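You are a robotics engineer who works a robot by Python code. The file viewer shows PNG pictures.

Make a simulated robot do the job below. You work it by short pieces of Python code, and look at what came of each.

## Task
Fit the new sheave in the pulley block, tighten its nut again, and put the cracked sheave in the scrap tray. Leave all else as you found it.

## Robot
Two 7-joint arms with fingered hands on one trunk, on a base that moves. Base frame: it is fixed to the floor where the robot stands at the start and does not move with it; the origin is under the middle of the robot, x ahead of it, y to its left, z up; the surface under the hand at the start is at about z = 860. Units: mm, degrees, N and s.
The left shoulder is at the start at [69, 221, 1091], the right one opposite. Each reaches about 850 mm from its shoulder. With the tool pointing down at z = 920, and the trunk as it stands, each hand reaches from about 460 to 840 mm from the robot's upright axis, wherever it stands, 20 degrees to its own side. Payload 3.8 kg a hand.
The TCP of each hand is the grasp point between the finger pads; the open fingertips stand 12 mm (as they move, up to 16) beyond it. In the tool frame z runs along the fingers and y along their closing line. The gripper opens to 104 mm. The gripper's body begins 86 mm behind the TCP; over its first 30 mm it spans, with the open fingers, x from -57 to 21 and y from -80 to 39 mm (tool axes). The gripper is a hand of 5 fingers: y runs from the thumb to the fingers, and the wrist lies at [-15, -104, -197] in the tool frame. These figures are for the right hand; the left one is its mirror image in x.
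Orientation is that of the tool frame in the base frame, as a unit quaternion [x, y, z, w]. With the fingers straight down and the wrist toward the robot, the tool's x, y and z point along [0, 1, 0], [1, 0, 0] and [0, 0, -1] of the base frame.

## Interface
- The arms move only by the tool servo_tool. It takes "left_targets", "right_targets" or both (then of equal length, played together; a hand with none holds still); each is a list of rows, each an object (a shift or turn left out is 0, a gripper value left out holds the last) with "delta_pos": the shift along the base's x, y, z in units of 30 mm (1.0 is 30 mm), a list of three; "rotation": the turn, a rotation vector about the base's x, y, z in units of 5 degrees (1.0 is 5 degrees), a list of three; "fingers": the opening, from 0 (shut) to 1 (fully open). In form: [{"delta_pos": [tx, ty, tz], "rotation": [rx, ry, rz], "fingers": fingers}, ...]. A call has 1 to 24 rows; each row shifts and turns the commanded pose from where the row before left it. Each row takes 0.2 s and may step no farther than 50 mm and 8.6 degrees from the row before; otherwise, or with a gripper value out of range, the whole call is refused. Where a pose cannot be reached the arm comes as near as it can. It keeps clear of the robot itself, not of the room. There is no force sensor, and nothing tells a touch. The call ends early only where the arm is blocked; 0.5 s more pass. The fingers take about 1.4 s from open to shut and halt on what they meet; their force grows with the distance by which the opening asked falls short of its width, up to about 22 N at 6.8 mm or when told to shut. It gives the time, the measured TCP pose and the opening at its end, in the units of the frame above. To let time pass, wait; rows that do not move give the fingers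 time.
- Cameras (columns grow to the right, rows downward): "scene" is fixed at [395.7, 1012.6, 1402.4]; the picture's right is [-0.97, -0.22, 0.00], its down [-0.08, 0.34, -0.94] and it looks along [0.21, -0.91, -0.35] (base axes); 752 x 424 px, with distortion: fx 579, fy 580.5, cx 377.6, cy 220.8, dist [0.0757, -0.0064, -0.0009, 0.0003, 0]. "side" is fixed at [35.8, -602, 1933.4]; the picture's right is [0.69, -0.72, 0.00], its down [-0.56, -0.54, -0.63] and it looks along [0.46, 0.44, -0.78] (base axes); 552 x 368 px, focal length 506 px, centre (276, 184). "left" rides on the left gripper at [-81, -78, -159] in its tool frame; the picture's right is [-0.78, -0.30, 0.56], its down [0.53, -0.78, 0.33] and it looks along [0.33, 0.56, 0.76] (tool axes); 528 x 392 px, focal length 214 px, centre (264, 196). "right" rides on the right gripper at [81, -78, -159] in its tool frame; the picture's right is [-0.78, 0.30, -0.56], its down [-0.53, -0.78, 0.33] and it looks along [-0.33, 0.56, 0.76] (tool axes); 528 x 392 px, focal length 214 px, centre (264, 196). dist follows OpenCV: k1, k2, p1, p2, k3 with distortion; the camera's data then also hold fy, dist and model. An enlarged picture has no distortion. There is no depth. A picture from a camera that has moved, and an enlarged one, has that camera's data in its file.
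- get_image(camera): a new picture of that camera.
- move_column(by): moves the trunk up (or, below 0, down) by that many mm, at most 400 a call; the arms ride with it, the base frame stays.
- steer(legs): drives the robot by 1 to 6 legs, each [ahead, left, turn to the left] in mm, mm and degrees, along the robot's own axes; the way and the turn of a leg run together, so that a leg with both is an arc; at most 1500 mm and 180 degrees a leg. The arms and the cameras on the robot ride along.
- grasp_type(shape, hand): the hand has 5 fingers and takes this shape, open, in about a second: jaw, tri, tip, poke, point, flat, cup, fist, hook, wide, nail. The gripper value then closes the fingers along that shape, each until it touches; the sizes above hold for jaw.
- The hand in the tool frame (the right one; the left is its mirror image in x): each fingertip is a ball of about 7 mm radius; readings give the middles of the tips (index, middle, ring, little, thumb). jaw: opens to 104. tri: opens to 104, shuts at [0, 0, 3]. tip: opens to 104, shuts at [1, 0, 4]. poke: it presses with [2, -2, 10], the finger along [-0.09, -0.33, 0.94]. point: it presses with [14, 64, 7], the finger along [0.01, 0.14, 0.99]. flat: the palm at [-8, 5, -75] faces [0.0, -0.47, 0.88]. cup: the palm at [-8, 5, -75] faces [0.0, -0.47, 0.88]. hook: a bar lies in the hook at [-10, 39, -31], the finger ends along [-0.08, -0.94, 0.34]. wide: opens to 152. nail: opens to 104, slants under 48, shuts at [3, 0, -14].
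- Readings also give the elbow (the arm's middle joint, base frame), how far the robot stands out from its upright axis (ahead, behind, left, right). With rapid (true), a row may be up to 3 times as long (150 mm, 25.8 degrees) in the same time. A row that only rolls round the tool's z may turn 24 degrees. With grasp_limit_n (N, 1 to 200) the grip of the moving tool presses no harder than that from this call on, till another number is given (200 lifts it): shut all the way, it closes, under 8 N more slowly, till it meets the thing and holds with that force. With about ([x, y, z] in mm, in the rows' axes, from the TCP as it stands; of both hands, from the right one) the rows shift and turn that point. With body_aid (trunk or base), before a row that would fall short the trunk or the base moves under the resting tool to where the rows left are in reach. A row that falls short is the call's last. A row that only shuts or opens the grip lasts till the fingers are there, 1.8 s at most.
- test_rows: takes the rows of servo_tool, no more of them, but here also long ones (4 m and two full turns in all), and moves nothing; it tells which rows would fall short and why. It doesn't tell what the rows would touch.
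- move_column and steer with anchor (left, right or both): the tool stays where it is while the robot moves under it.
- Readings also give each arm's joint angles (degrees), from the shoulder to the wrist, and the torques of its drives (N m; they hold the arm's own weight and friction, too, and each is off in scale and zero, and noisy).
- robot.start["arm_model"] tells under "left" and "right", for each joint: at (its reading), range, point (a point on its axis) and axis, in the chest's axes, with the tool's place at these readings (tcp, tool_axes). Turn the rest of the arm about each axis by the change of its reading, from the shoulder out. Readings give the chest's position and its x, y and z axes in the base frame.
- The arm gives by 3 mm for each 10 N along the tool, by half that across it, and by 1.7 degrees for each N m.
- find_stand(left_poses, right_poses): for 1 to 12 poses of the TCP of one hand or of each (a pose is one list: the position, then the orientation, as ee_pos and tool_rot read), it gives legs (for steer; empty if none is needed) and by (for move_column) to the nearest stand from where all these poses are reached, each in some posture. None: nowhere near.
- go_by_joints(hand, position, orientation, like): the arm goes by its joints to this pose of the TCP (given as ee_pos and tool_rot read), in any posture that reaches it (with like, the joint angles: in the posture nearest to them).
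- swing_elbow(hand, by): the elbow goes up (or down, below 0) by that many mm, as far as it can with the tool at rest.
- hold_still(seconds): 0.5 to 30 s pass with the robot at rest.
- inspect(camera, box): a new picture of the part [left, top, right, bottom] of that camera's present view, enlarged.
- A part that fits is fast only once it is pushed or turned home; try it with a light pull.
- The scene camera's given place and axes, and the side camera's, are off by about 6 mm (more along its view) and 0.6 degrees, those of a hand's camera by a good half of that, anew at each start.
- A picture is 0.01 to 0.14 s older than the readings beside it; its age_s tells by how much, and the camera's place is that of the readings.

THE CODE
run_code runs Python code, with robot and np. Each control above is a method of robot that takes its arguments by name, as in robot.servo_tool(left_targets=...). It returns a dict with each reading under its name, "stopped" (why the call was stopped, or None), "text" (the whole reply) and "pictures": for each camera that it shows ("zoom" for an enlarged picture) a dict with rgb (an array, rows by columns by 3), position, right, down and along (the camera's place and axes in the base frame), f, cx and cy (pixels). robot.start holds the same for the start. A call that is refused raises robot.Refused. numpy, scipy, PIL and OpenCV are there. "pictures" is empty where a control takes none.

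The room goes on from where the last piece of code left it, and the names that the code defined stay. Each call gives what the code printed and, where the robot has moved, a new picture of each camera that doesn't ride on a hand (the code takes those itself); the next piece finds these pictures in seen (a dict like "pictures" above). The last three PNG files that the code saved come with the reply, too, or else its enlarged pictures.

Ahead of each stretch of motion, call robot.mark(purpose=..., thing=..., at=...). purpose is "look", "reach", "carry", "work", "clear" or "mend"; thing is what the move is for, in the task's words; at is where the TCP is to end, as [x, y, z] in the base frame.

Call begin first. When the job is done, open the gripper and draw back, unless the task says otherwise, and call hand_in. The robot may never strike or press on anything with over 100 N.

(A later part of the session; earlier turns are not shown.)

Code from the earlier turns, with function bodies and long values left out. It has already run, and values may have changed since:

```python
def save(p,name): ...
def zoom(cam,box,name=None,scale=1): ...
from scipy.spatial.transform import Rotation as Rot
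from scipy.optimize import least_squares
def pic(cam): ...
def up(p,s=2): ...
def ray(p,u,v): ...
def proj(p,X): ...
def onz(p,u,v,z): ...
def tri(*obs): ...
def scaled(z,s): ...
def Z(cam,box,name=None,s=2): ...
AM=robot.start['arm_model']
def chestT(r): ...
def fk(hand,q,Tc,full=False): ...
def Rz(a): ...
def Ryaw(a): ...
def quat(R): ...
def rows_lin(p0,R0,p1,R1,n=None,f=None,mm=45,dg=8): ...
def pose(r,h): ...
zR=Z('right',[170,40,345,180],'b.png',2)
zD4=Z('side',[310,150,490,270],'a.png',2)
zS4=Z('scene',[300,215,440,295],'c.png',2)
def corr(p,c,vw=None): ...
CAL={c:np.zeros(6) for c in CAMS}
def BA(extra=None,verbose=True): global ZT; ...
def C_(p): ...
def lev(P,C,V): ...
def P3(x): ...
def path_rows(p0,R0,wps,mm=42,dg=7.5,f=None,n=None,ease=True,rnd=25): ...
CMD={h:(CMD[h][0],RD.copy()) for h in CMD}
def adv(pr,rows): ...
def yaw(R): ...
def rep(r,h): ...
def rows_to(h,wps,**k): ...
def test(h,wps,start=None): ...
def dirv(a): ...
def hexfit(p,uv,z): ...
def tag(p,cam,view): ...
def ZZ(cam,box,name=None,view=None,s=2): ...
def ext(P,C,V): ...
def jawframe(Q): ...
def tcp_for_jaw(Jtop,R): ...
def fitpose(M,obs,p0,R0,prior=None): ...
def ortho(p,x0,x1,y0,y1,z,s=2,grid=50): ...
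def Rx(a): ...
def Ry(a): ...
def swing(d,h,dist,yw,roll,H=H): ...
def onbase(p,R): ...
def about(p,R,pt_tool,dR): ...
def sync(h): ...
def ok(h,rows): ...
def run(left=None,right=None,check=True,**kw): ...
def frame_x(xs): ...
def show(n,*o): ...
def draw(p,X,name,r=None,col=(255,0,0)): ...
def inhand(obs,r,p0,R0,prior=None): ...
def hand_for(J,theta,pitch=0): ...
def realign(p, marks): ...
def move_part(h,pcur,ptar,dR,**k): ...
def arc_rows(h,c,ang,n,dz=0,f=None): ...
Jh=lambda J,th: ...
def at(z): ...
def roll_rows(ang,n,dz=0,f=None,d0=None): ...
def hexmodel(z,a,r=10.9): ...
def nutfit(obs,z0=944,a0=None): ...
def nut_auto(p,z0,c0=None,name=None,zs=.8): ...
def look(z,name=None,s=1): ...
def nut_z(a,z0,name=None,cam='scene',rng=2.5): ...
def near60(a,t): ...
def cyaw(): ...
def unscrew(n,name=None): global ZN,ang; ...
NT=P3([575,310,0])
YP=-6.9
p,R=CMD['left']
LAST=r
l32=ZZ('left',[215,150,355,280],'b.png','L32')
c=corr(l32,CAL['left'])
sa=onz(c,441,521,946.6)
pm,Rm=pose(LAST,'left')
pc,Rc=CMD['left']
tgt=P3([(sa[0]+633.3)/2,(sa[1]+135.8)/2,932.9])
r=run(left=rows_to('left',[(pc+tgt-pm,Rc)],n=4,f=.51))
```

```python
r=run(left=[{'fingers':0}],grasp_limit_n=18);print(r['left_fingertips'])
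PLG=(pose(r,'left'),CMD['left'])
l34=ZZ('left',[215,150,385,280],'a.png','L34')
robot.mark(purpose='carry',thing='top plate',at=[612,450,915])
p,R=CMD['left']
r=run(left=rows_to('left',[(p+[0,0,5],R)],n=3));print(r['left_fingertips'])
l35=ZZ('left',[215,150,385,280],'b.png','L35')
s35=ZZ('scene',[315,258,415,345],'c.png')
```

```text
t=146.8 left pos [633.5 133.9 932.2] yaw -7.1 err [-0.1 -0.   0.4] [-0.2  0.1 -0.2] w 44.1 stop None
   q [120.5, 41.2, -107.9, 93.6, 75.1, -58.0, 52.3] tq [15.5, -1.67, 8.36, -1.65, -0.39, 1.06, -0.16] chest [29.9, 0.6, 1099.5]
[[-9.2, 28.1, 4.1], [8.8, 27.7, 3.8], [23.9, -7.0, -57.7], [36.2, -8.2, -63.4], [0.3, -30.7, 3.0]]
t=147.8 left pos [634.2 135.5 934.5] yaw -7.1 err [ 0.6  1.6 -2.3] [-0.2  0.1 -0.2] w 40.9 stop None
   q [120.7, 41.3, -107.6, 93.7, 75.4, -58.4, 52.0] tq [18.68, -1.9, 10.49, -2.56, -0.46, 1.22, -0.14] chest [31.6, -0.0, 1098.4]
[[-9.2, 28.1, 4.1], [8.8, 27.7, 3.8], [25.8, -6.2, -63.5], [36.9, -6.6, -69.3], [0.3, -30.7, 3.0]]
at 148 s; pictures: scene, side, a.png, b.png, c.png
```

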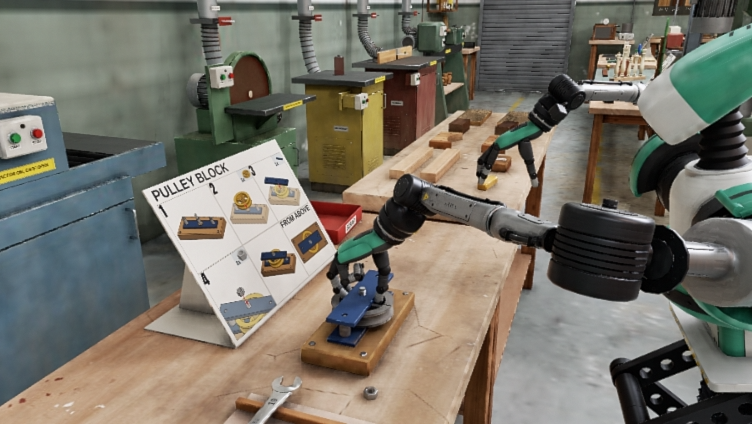

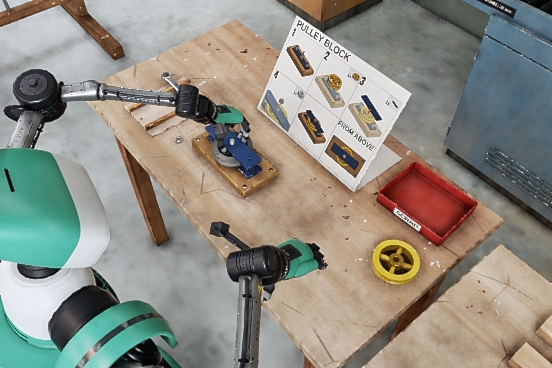

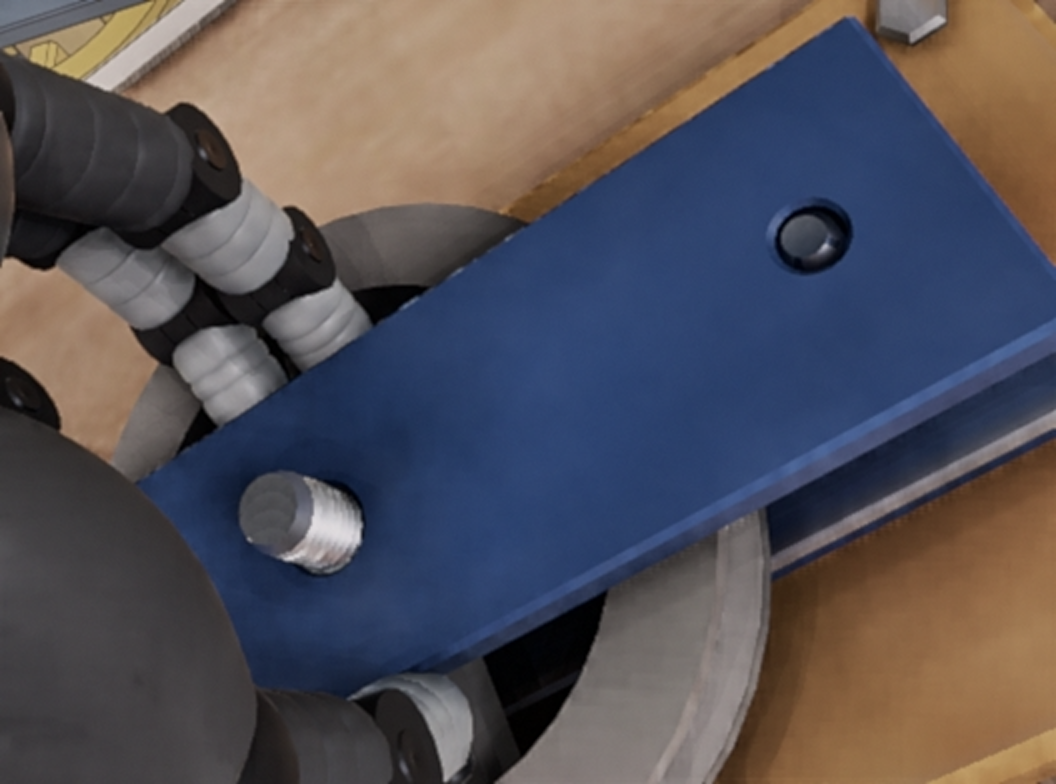

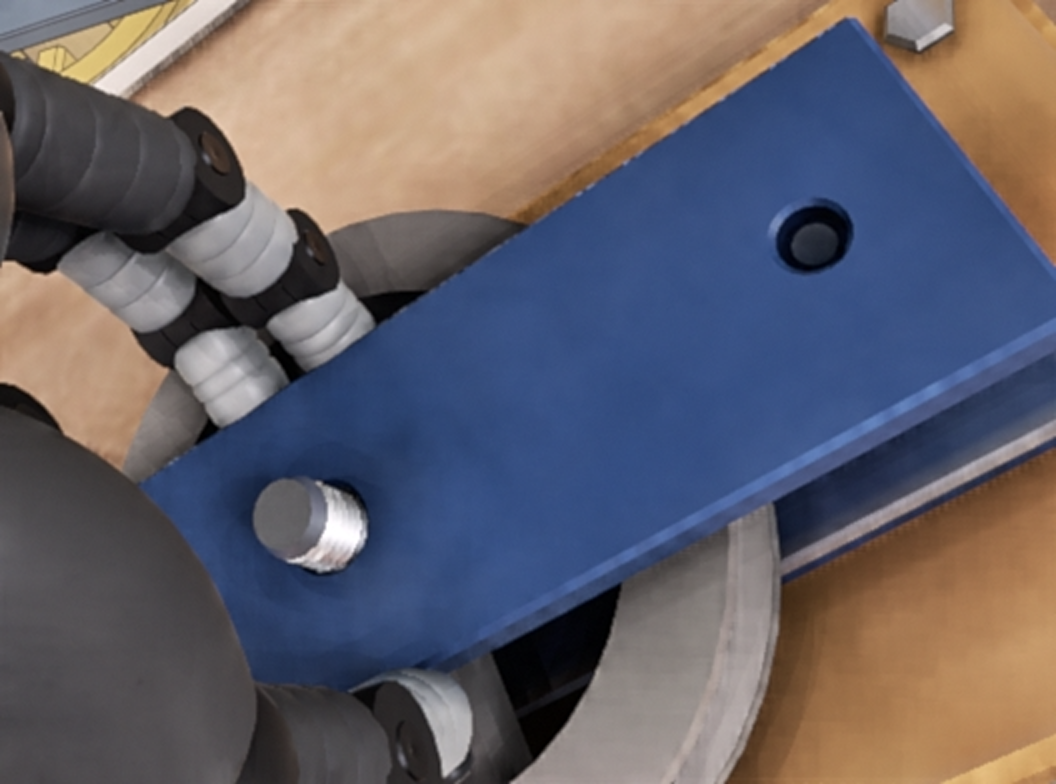

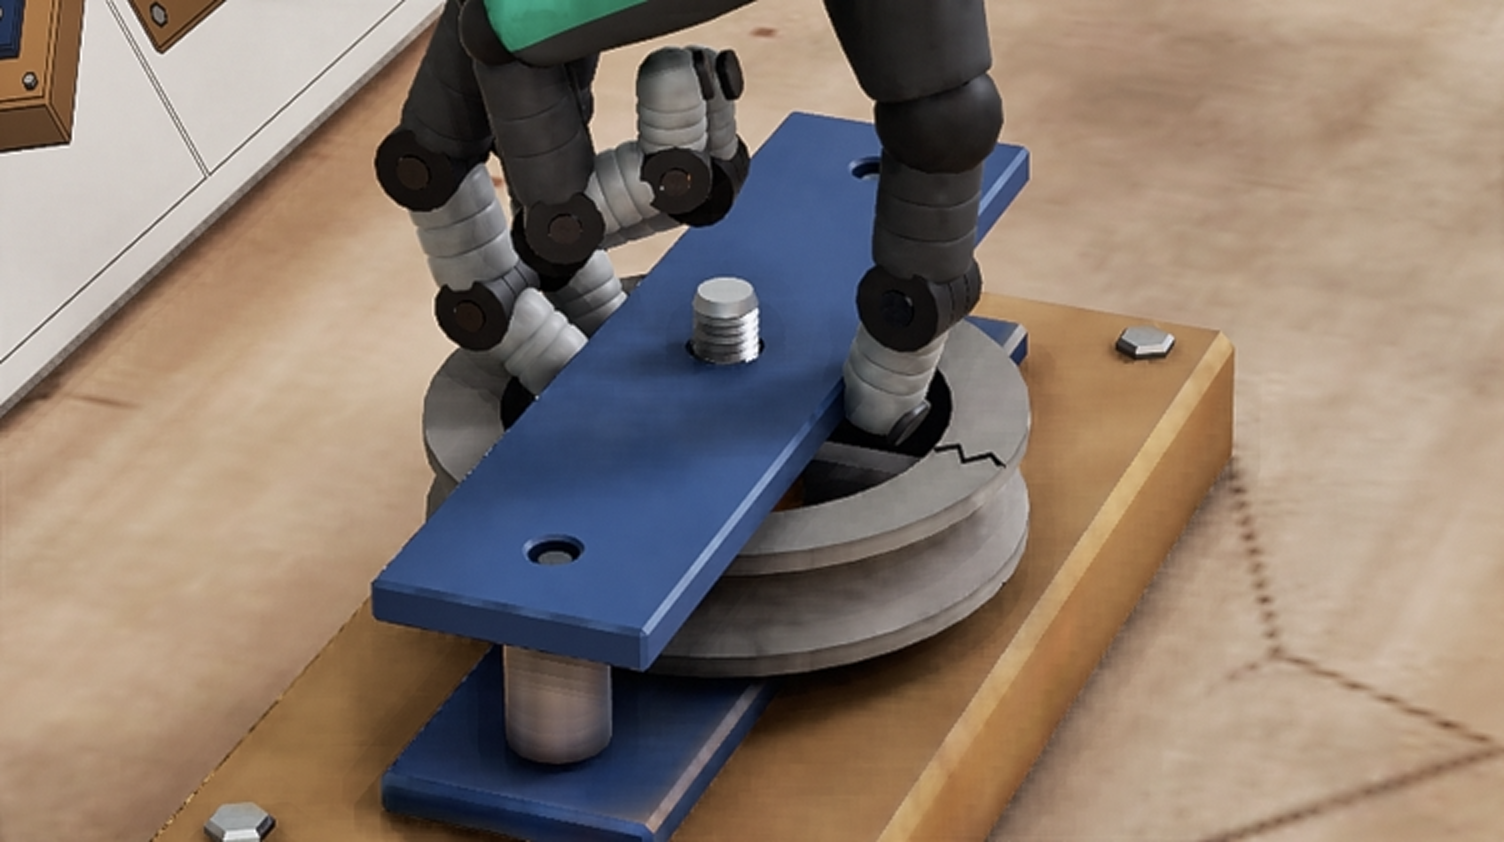

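```python
p,R=CMD['left']
r=run(left=rows_to('left',[(p+[0,0,30],R)],n=5));print(r['left_fingertips'])
PLH=(pose(r,'left'),CMD['left'])
l36=ZZ('left',[215,150,385,280],'a.png','L36')
s36=ZZ('scene',[315,248,415,345],'b.png')
cd=C_(zD4)
TR=[onz(cd,u,v,899.6) for u,v in[(424,258),(642,68),(1027,327),(808,543)]];print(TR,np.mean(TR,0))
print(tri((cd,424,258),(C_(zS4),410,160)),tri((cd,808,543),(C_(zR),897,572)),tri((cd,642,68),(C_(zR),683,133)))
```

```text
t=149.2 left pos [633.3 133.6 967.2] yaw -7.1 err [-0.3 -0.3  0.4] [-0.2  0.1 -0.2] w 40.9 stop None
   q [122.7, 41.3, -105.2, 92.8, 78.2, -61.6, 49.7] tq [17.79, -1.75, 10.25, -2.41, -0.52, 1.29, -0.12] chest [31.4, -0.0, 1098.4]
[[-9.2, 28.1, 4.1], [8.8, 27.7, 3.8], [25.2, -5.6, -64.8], [36.9, -5.1, -71.2], [0.3, -30.7, 3.0]]
[array([ 796.9, -237.9,  899.6]), array([ 949.2, -243.8,  899.6]), array([ 939.6, -439.2,  899.6]), array([ 786.4, -431.1,  899.6])] [ 868.  -338.   899.6]
(array([ 795.4, -238.2,  899.9]), [1.0, 1.0]) (array([ 787.1, -430.3,  900.8]), [1.5, 1.5]) (array([ 949.3, -243.7,  899.6]), [0.1, 0.1])
at 149 s; pictures: scene, side, a.png, b.png
```

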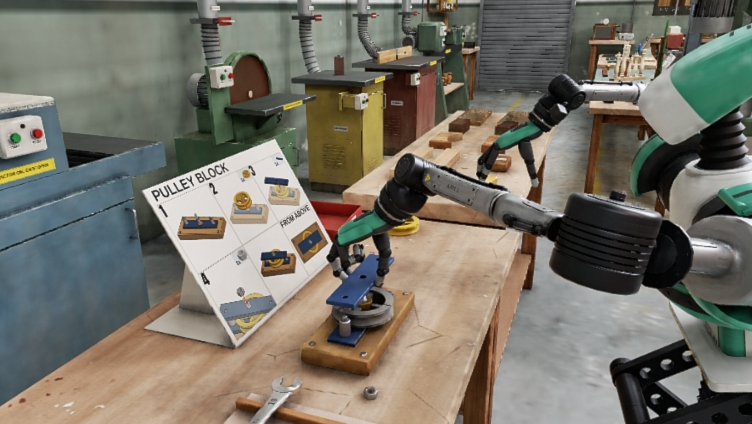

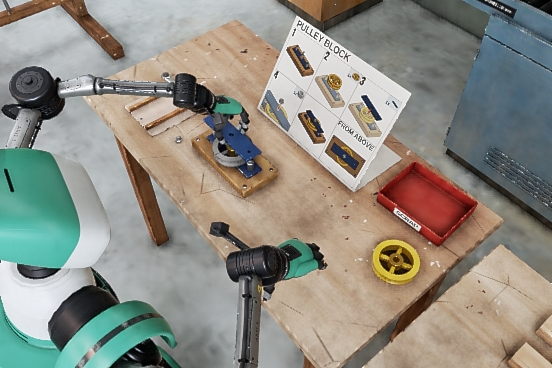

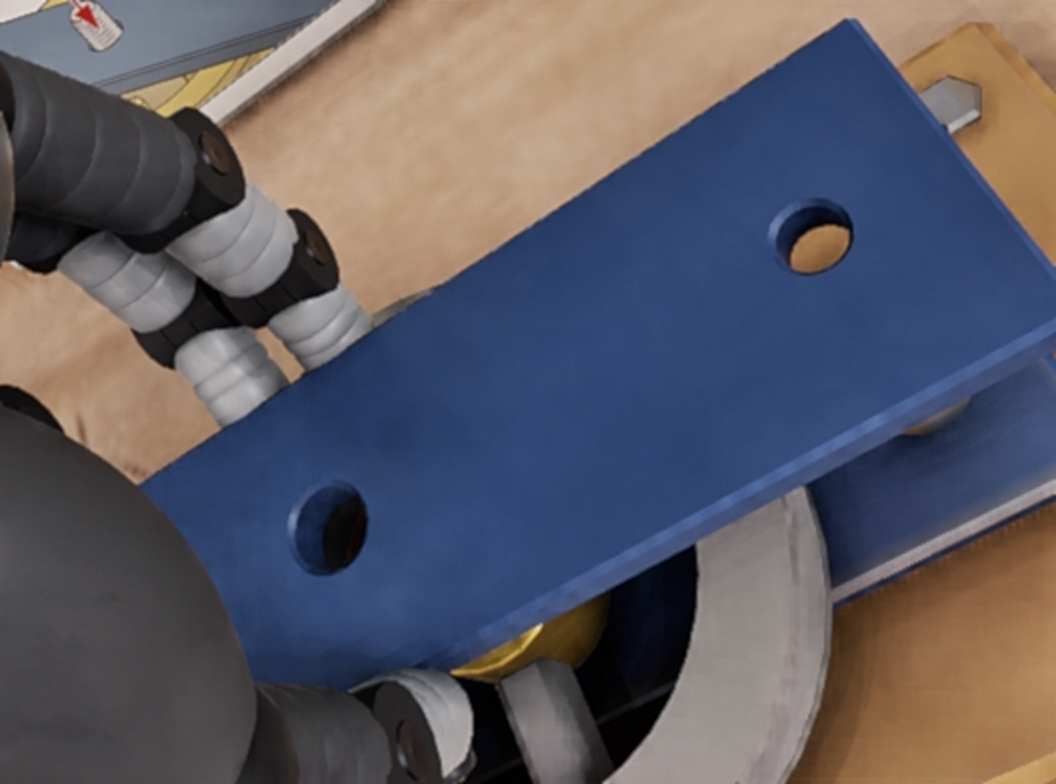

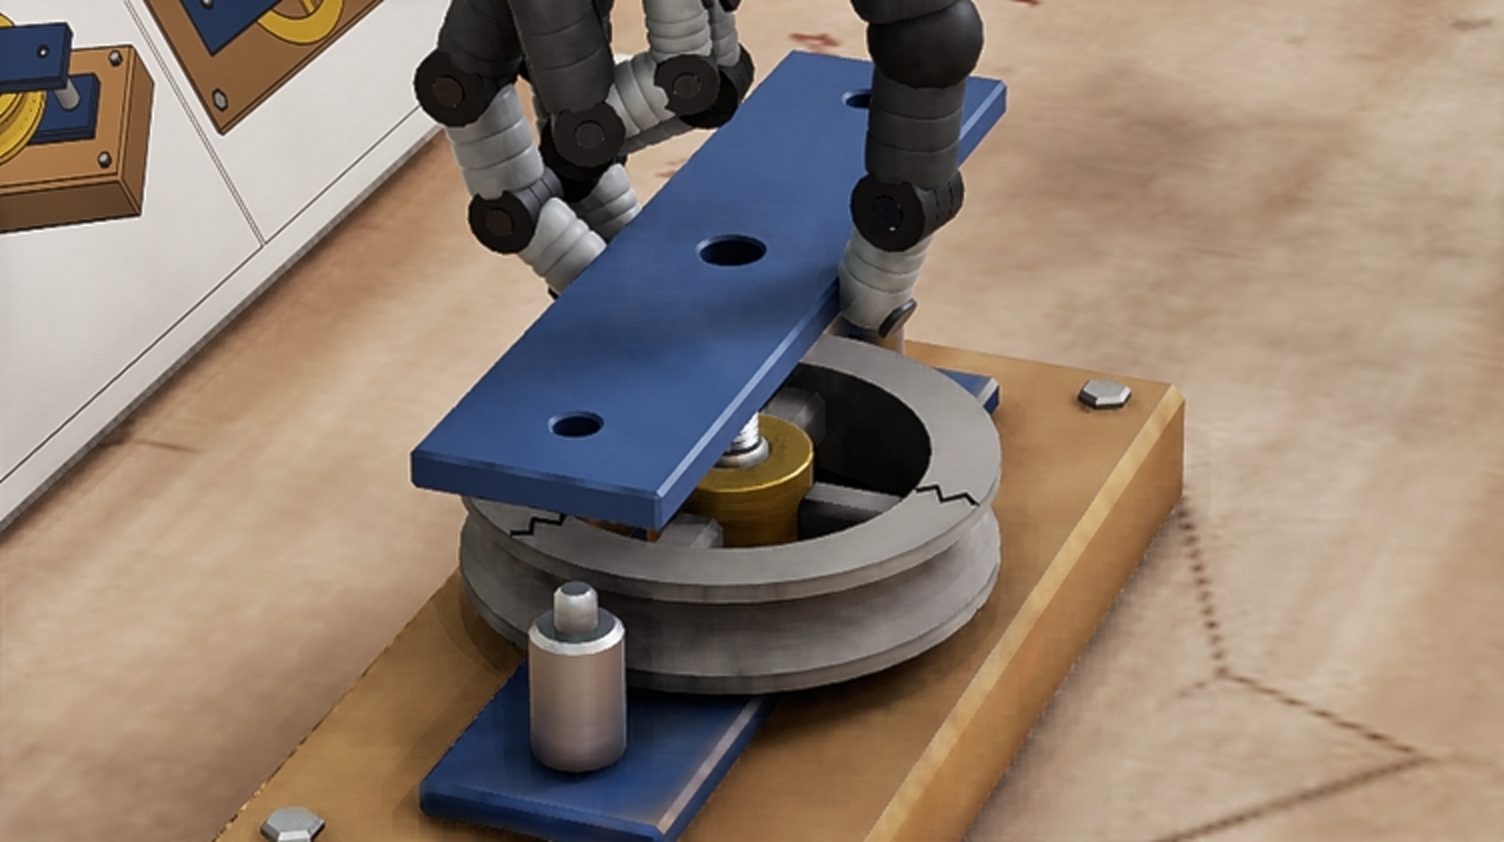

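```python
def PQ(p,R): return [float(v) for v in p]+[float(v) for v in quat(R)]
def fs(rp,lp=None):
    k={'right_poses':[PQ(*x) for x in rp]}
    if lp:k['left_poses']=[PQ(*x) for x in lp]
    print(robot.find_stand(**k)['text'])
for yt in (0,-30,-60,-90,60,90):
    print(yt,end=': ');fs([([868,-338,880],Ryaw(yt)),([868,-338,950],Ryaw(yt))])
for yb in(-7,20,45):
    print('block',yb,end=': ');fs([(at(915),Ryaw(yb)),(at(975),Ryaw(yb))])
fs([(at(915),Ryaw(20)),(at(975),Ryaw(20)),([868,-338,880],Ryaw(0)),([868,-338,950],Ryaw(0)),([674,-382,875],Ryaw(0))])
print(LAST['text'])
```

```text
0: legs: [[225.0, 0.0, 0.0]]
by: 0.0
-30: legs: [[225.0, 0.0, 0.0]]
by: 0.0
-60: legs: [[300.0, 0.0, 0.0]]
by: 0.0
-90: legs: [[300.0, 0.0, 0.0]]
by: 0.0
60: legs: [[300.0, 0.0, 0.0], [0.0, 0.0, 15.0]]
by: 0.0
90: legs: [[300.0, 0.0, 0.0], [0.0, 0.0, 30.0]]
by: 0.0
block -7: legs: [[75.0, 75.0, 0.0]]
by: 0.0
block 20: legs: [[75.0, 75.0, 0.0]]
by: 0.0
block 45: legs: [[75.0, 75.0, 0.0]]
by: 0.0
legs: [[225.0, 0.0, 0.0]]
by: 0.0
time_s: 149.2
left_ee_pos: [633.3, 133.6, 967.2]
left_tool_rot: [0.749, 0.662, -0.002, 0.001]
left_width: 40.9
left_shape: tri
left_fingertips: [[-9.2, 28.1, 4.1], [8.8, 27.7, 3.8], [25.2, -5.6, -64.8], [36.9, -5.1, -71.2], [0.3, -30.7, 3.0]]
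left_joint angles: [122.7, 41.3, -105.2, 92.8, 78.2, -61.6, 49.7]
left_joint torques: [17.79, -1.75, 10.25, -2.41, -0.52, 1.29, -0.12]
left_elbow: [294.0, 389.1, 1167.9]
right_ee_pos: [400.7, -280.6, 1035.8]
right_tool_rot: [0.707, 0.707, -0.001, -0.001]
right_width: 103.6
right_shape: jaw
right_fingertips: [[6.2, 57.7, 2.9], [-11.3, 58.9, 3.6], [-27.8, 58.8, -1.1], [-42.9, 56.4, -18.8], [-0.1, -59.0, 2.0]]
right_joint angles: [46.1, 110.6, -7.5, 138.2, 96.6, -67.9, 46.0]
right_joint torques: [3.42, 5.89, 5.18, -3.18, -0.49, 0.35, -0.03]
right_elbow: [38.6, -496.2, 1190.7]
left joints allow a turn about the tool's z of: [100.0, -110.0]
trunk travel left (down, up): [-172.0, 284.0]
robot x, y, heading: [0.2, -3.1, -0.2]
stands out: [699.0, 316.0, 467.0, 574.0]
chest position: [31.4, -0.0, 1098.4]
chest axes: [[0.9783, 0.0, -0.2072], [0.0, 1.0, -0.0001], [0.2072, 0.0001, 0.9783]]
at 149 s; pictures: scene, side
```

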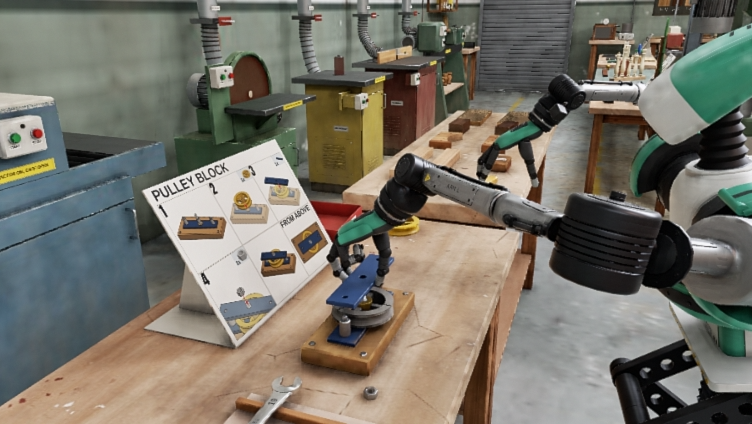

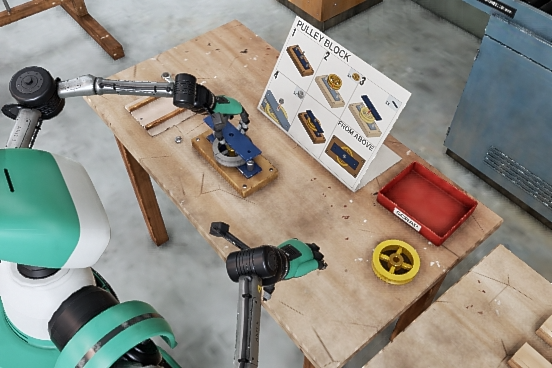

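```python
sA=ZZ('scene',[430,170,752,424],'a.png')
RA=tag(scaled(pic('right'),2),'right','x');save(RA,'b.png')
LA=tag(scaled(pic('left'),2),'left','x');save(LA,'c.png')
```

```text
at 149 s; pictures: a.png, b.png, c.png
```

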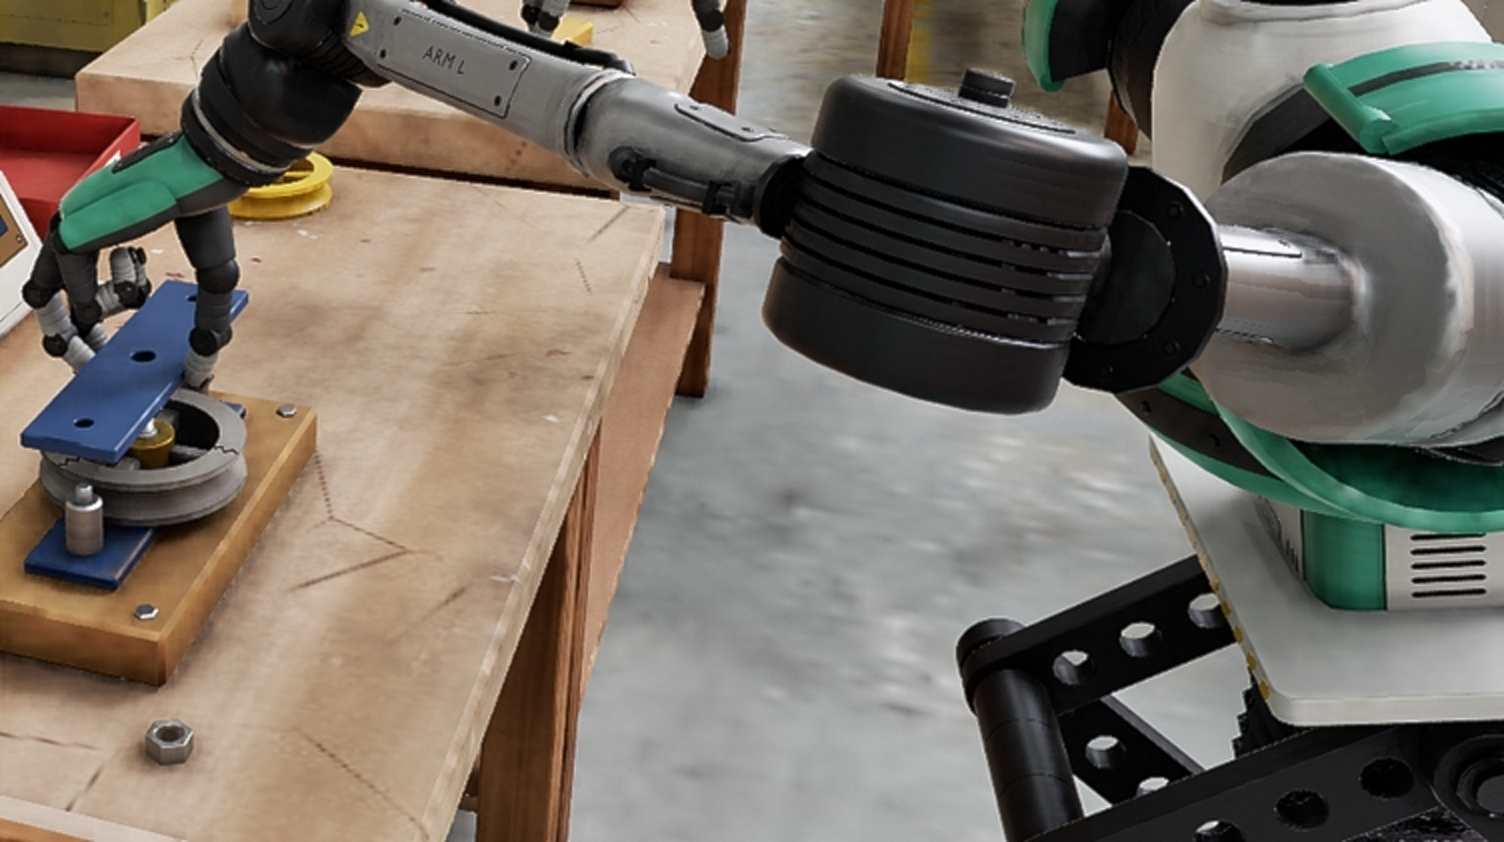

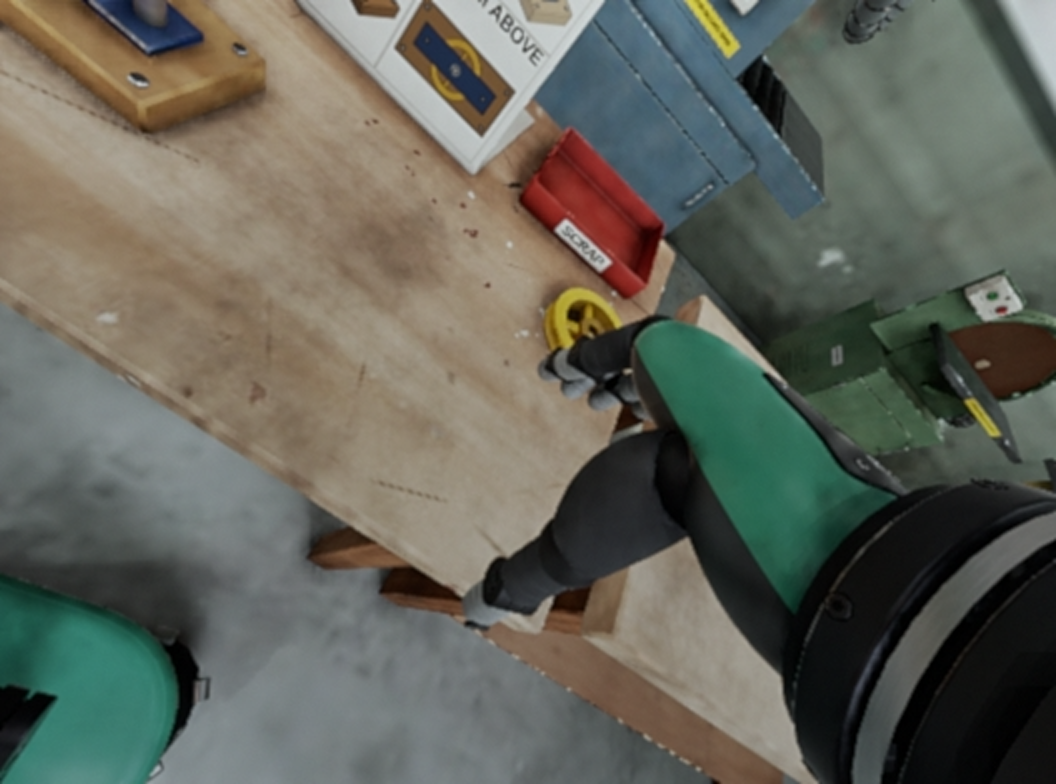

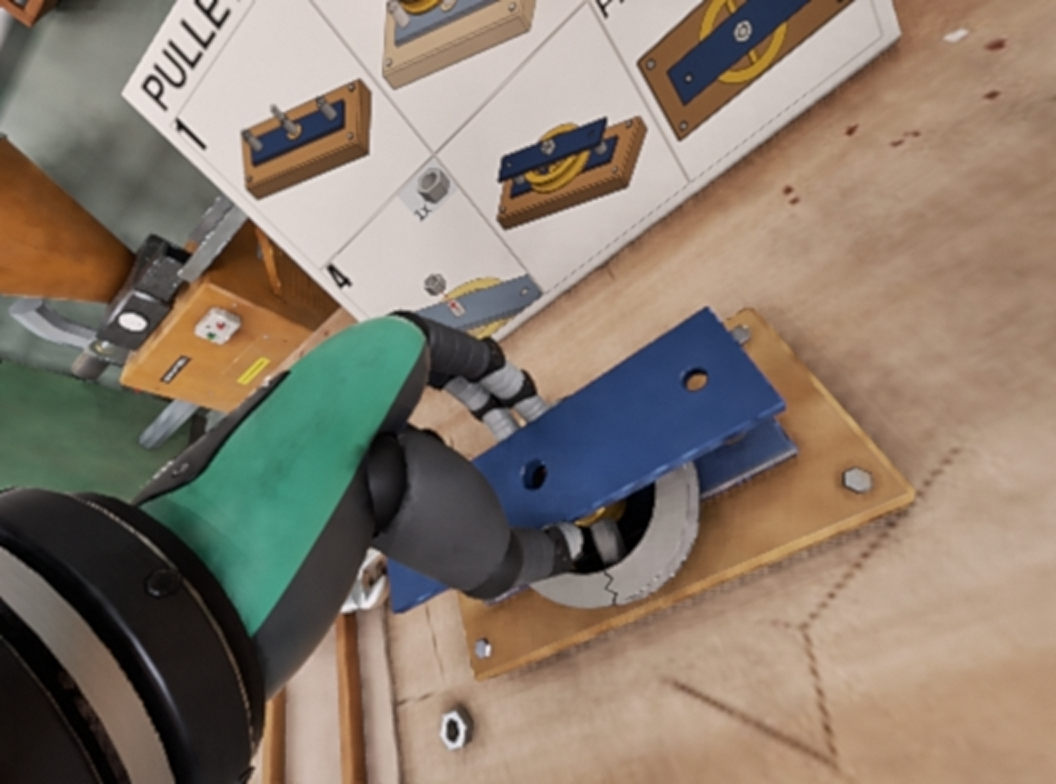

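```python
def ony(p,u,v,y):
    o,d=ray(p,u,v);return o+d*(y-o[1])/d[1]
cr=corr(RA,CAL['right']);cs=C_(sA)
print('leg foot',onz(cr,312,556,0),'leg2',onz(cr,383,590,0))
for z in(150,250,330):print('chassis',z,[onz(cr,u,v,z) for u,v in[(0,577),(130,625),(178,700),(160,770),(208,690)]])
for y in(-130,-90,-50):print('pivot',ony(cs,958,655,y))
for y in(110,150,190):print('platform',ony(cs,1275,715,y),ony(cs,1150,440,-y))
print('table edge',[onz(cr,u,v,859.6) for u,v in[(0,280),(240,437),(470,590)]])
def ik(hand,p,R,Tc,q0,wq=.02):
    rg=np.array(AM[hand]['range'],float)
    def res(q):
        T=fk(hand,q,Tc);return np.r_[T[:3,3]-p,200*Rot.from_matrix(T[:3,:3]@R.T).as_rotvec(),wq*(q-q0)*.1]
    s=least_squares(res,np.clip(q0,rg[:,0]+3.1,rg[:,1]-3.1),bounds=(rg[:,0]+3,rg[:,1]-3));return s.x,np.linalg.norm(s.fun[:6])
Tc=chestT(LAST)
for dx in(90,110,130,150):
    T=Tc.copy();T[0,3]+=dx
    for yt,pt in[(-35,[862,-336,875]),(-35,[862,-336,935]),(35,[862,-336,875]),(0,[864,-336,875])]:
        q,e=ik('right',P3(pt),Ryaw(yt),T,np.array([90,30,-60,40,70,-70,0.]));print(dx,yt,pt,q,round(e,1))
```

```text
leg foot [ 428.  -344.8    0. ] leg2 [ 420.9 -539.5    0. ]
chassis 150 [array([221.6,  64. , 150. ]), array([ 215. , -125.2,  150. ]), array([ 140.6, -255.2,  150. ]), array([  54.1, -289.7,  150. ]), array([ 163.7, -288.4,  150. ])]
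chassis 250 [array([231.1,  39. , 250. ]), array([ 225.1, -132.2,  250. ]), array([ 157.8, -249.8,  250. ]), array([  79.6, -280.9,  250. ]), array([ 178.7, -279.8,  250. ])]
chassis 330 [array([238.7,  18.9, 330. ]), array([ 233.2, -137.8,  330. ]), array([ 171.5, -245.4,  330. ]), array([ 100. , -273.9,  330. ]), array([ 190.7, -272.9,  330. ])]
pivot [ 164.5 -130.   682.3]
pivot [172.6 -90.  707.6]
pivot [180.7 -50.  732.9]
platform [ 64.2 110.  822.6] [  81.9 -110.   857.9]
platform [ 78.9 150.  848.4] [  70.7 -150.   838.4]
platform [ 93.5 190.  874.2] [  59.5 -190.   819. ]
table edge [array([417.7,  -7.1, 859.6]), array([ 399.1, -158.9,  859.6]), array([ 372.9, -359.4,  859.6])]
90 -35 [862, -336, 875] [ 94.3  22.8 -70.1  32.9  45.2 -66.9  48.2] 0.0
90 -35 [862, -336, 935] [100.2  22.2 -70.   31.7  46.9 -71.6  45.2] 0.0
90 35 [862, -336, 875] [ 96.6  21.3 -56.7  10.9  86.8 -62.3 -53.3] 20.3
90 0 [864, -336, 875] [ 92.4  26.8 -61.7  30.9  64.4 -57.5   1.1] 0.0
110 -35 [862, -336, 875] [ 90.5  30.  -67.   47.4  42.2 -72.   52.7] 0.0
110 -35 [862, -336, 935] [ 96.4  29.6 -66.8  46.7  44.2 -76.9  49.8] 0.0
110 35 [862, -336, 875] [ 96.9  22.  -57.7  10.9  88.2 -65.4 -53.7] 7.2
110 0 [864, -336, 875] [ 88.4  34.6 -61.2  46.1  62.2 -60.2   8.3] 0.0
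130 -35 [862, -336, 875] [ 87.5  35.1 -64.7  57.7  40.8 -75.6  55.7] 0.0
130 -35 [862, -336, 935] [ 93.5  34.7 -64.5  57.2  43.  -80.7  52.8] 0.0
130 35 [862, -336, 875] [ 89.8  30.5 -51.1  30.   81.5 -68.6 -44.5] 0.0
130 0 [864, -336, 875] [ 85.5  40.1 -60.5  56.5  61.2 -61.9  13. ] 0.0
150 -35 [862, -336, 875] [ 84.7  39.4 -62.9  66.3  40.2 -78.5  58.1] 0.0
150 -35 [862, -336, 935] [ 90.9  39.  -62.6  65.7  42.6 -83.7  55.2] 0.0
150 35 [862, -336, 875] [ 84.7  38.1 -51.6  45.2  82.4 -68.7 -37.3] 0.0
150 0 [864, -336, 875] [ 83.   44.9 -59.9  65.   60.6 -63.2  16.8] 0.0
at 149 s; pictures: none, as the robot has not moved
```

```python
p,R=CMD['left']
robot.mark(purpose='carry',thing='top plate',at=[612,455,918])
r=run(left=rows_to('left',[([590,250,972],R),([502,400,955],R),([502,455,918],R)],mm=36,rnd=60))
b0=r['robot x, y, heading']
robot.mark(purpose='reach',thing='cracked sheave',at=[633,136,915])
r=robot.steer(legs=[[110,0,0]]);LAST=r;print(r['stopped'],b0,r['robot x, y, heading'],r['left_ee_pos'],r['left_tool_rot'],r['right_ee_pos'],r['right_tool_rot'],r['chest position'])
r=robot.grasp_type(shape='wide',hand='right');LAST=r;print(r['right_fingertips'],r['right_width'])
def resync(h):
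    t=robot.test_rows(**{h+'_targets':[{'delta_pos':[0,0,0]}]})
    k=[k for k in t if 'fingertips' in k][0];pm,Rm=pose(LAST,h)
    d=(P3(t[k])-(pm+P3(LAST[h+'_fingertips'])@Rm.T)).mean(0);CMD[h]=(pm+d,Rm);print(h,'cmd-meas',d)
resync('left');resync('right')
l37=ZZ('left',[215,150,385,280],'a.png','L37')
s37=ZZ('scene',[310,262,420,345],'b.png')
```

```text
t=152.8 left pos [502.2 455.5 920.4] yaw -7.1 err [0.2 0.5 2.4] [-0.2  0.1 -0.2] w 40.8 stop None
   q [122.2, 95.5, -103.3, 105.9, 87.7, -59.7, 4.3] tq [9.4, -5.55, 10.68, 0.28, 0.32, 1.62, -0.08] chest [32.7, -0.6, 1093.3]
None [0.2, -3.1, -0.2] [110.3, -2.2, 0.2] [612.6, 455.0, 920.3] [0.749, 0.662, -0.003, 0.002] [511.6, -280.8, 1035.6] [0.707, 0.707, -0.001, -0.001] [143.0, -0.8, 1093.8]
[[6.2, 81.8, -13.7], [-10.5, 82.2, -13.4], [-28.2, 80.7, -13.3], [-45.4, 76.3, -34.9], [-0.3, -83.7, -13.8]] 151.3
left cmd-meas [-0.7  0.8 -0.1]
right cmd-meas [-0.9 -0.6 -0.4]
at 156 s; pictures: scene, side, a.png, b.png
```

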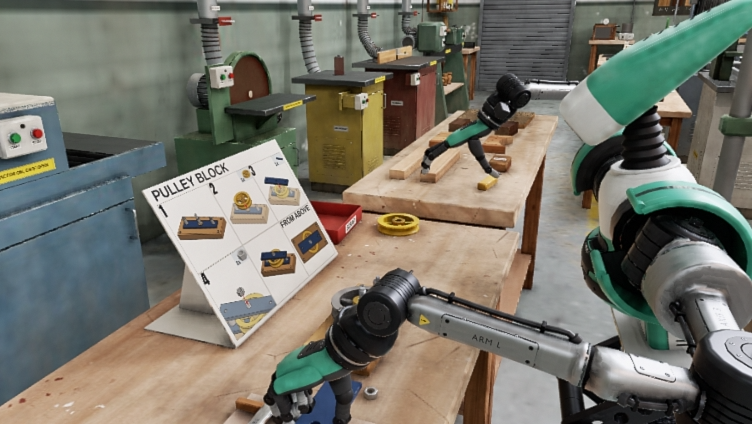

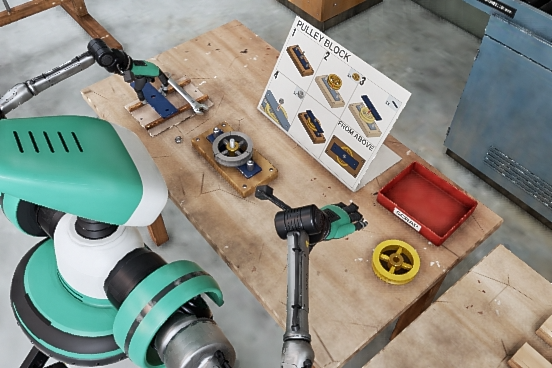

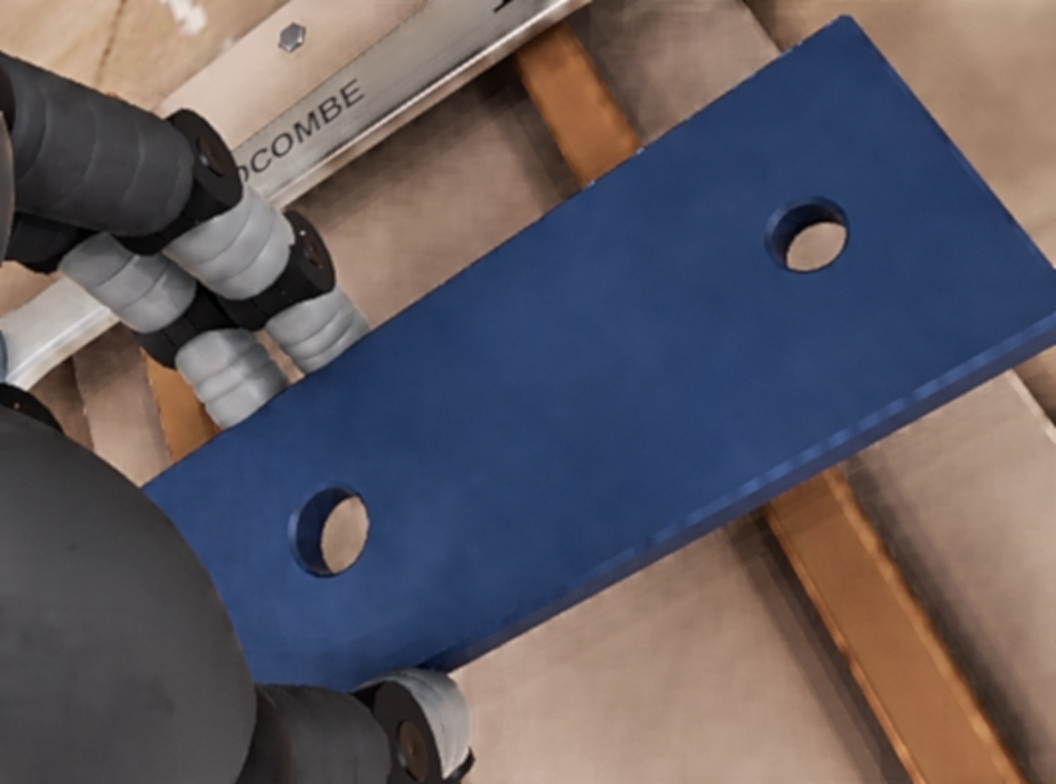

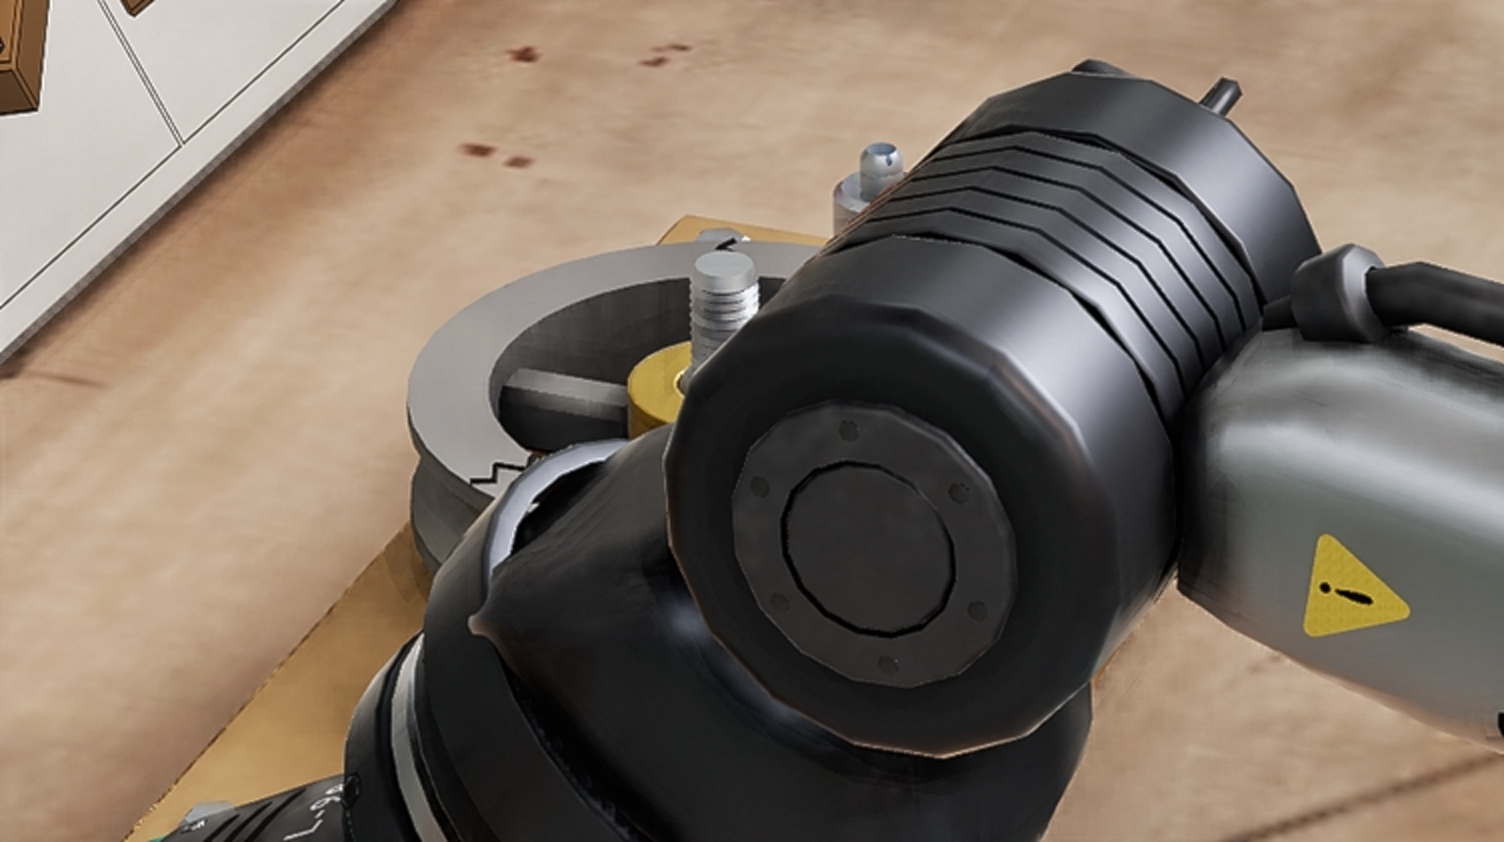

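```python
YB=10;Rb=Ryaw(YB);CT=P3([-5,0,0])
gb=at(914.5)-Rb@CT;print(gb)
r=run(right=rows_to('right',[([600,20,1030],Rb),(gb+[0,0,48],Rb)],mm=42,rnd=80,f=.87));print(r['right_fingertips'])
r1=ZZ('right',[120,130,360,330],'a.png','R1')
d38=ZZ('side',[185,115,290,200],'b.png')
R1f=tag(scaled(pic('right'),2),'right','R1');save(R1f,'c.png')
```

```text
[632.4 140.7 914.5]
t=160.9 right pos [633.8 141.4 962. ] yaw 9.9 err [ 1.4  0.7 -0.5] [-0.   0.  -0.1] w 131.6 stop None
   q [107.2, 3.9, -82.4, 87.9, 59.0, -87.4, 72.8] tq [12.05, 0.81, 7.07, 0.1, -0.73, 0.08, -0.01] chest [143.7, 1.3, 1091.8]
[[5.5, 70.9, -5.6], [-11.2, 74.0, -4.4], [-28.1, 73.1, -7.9], [-42.7, 68.5, -28.6], [-0.5, -74.6, -5.6]]
at 161 s; pictures: scene, side, a.png, b.png, c.png
```

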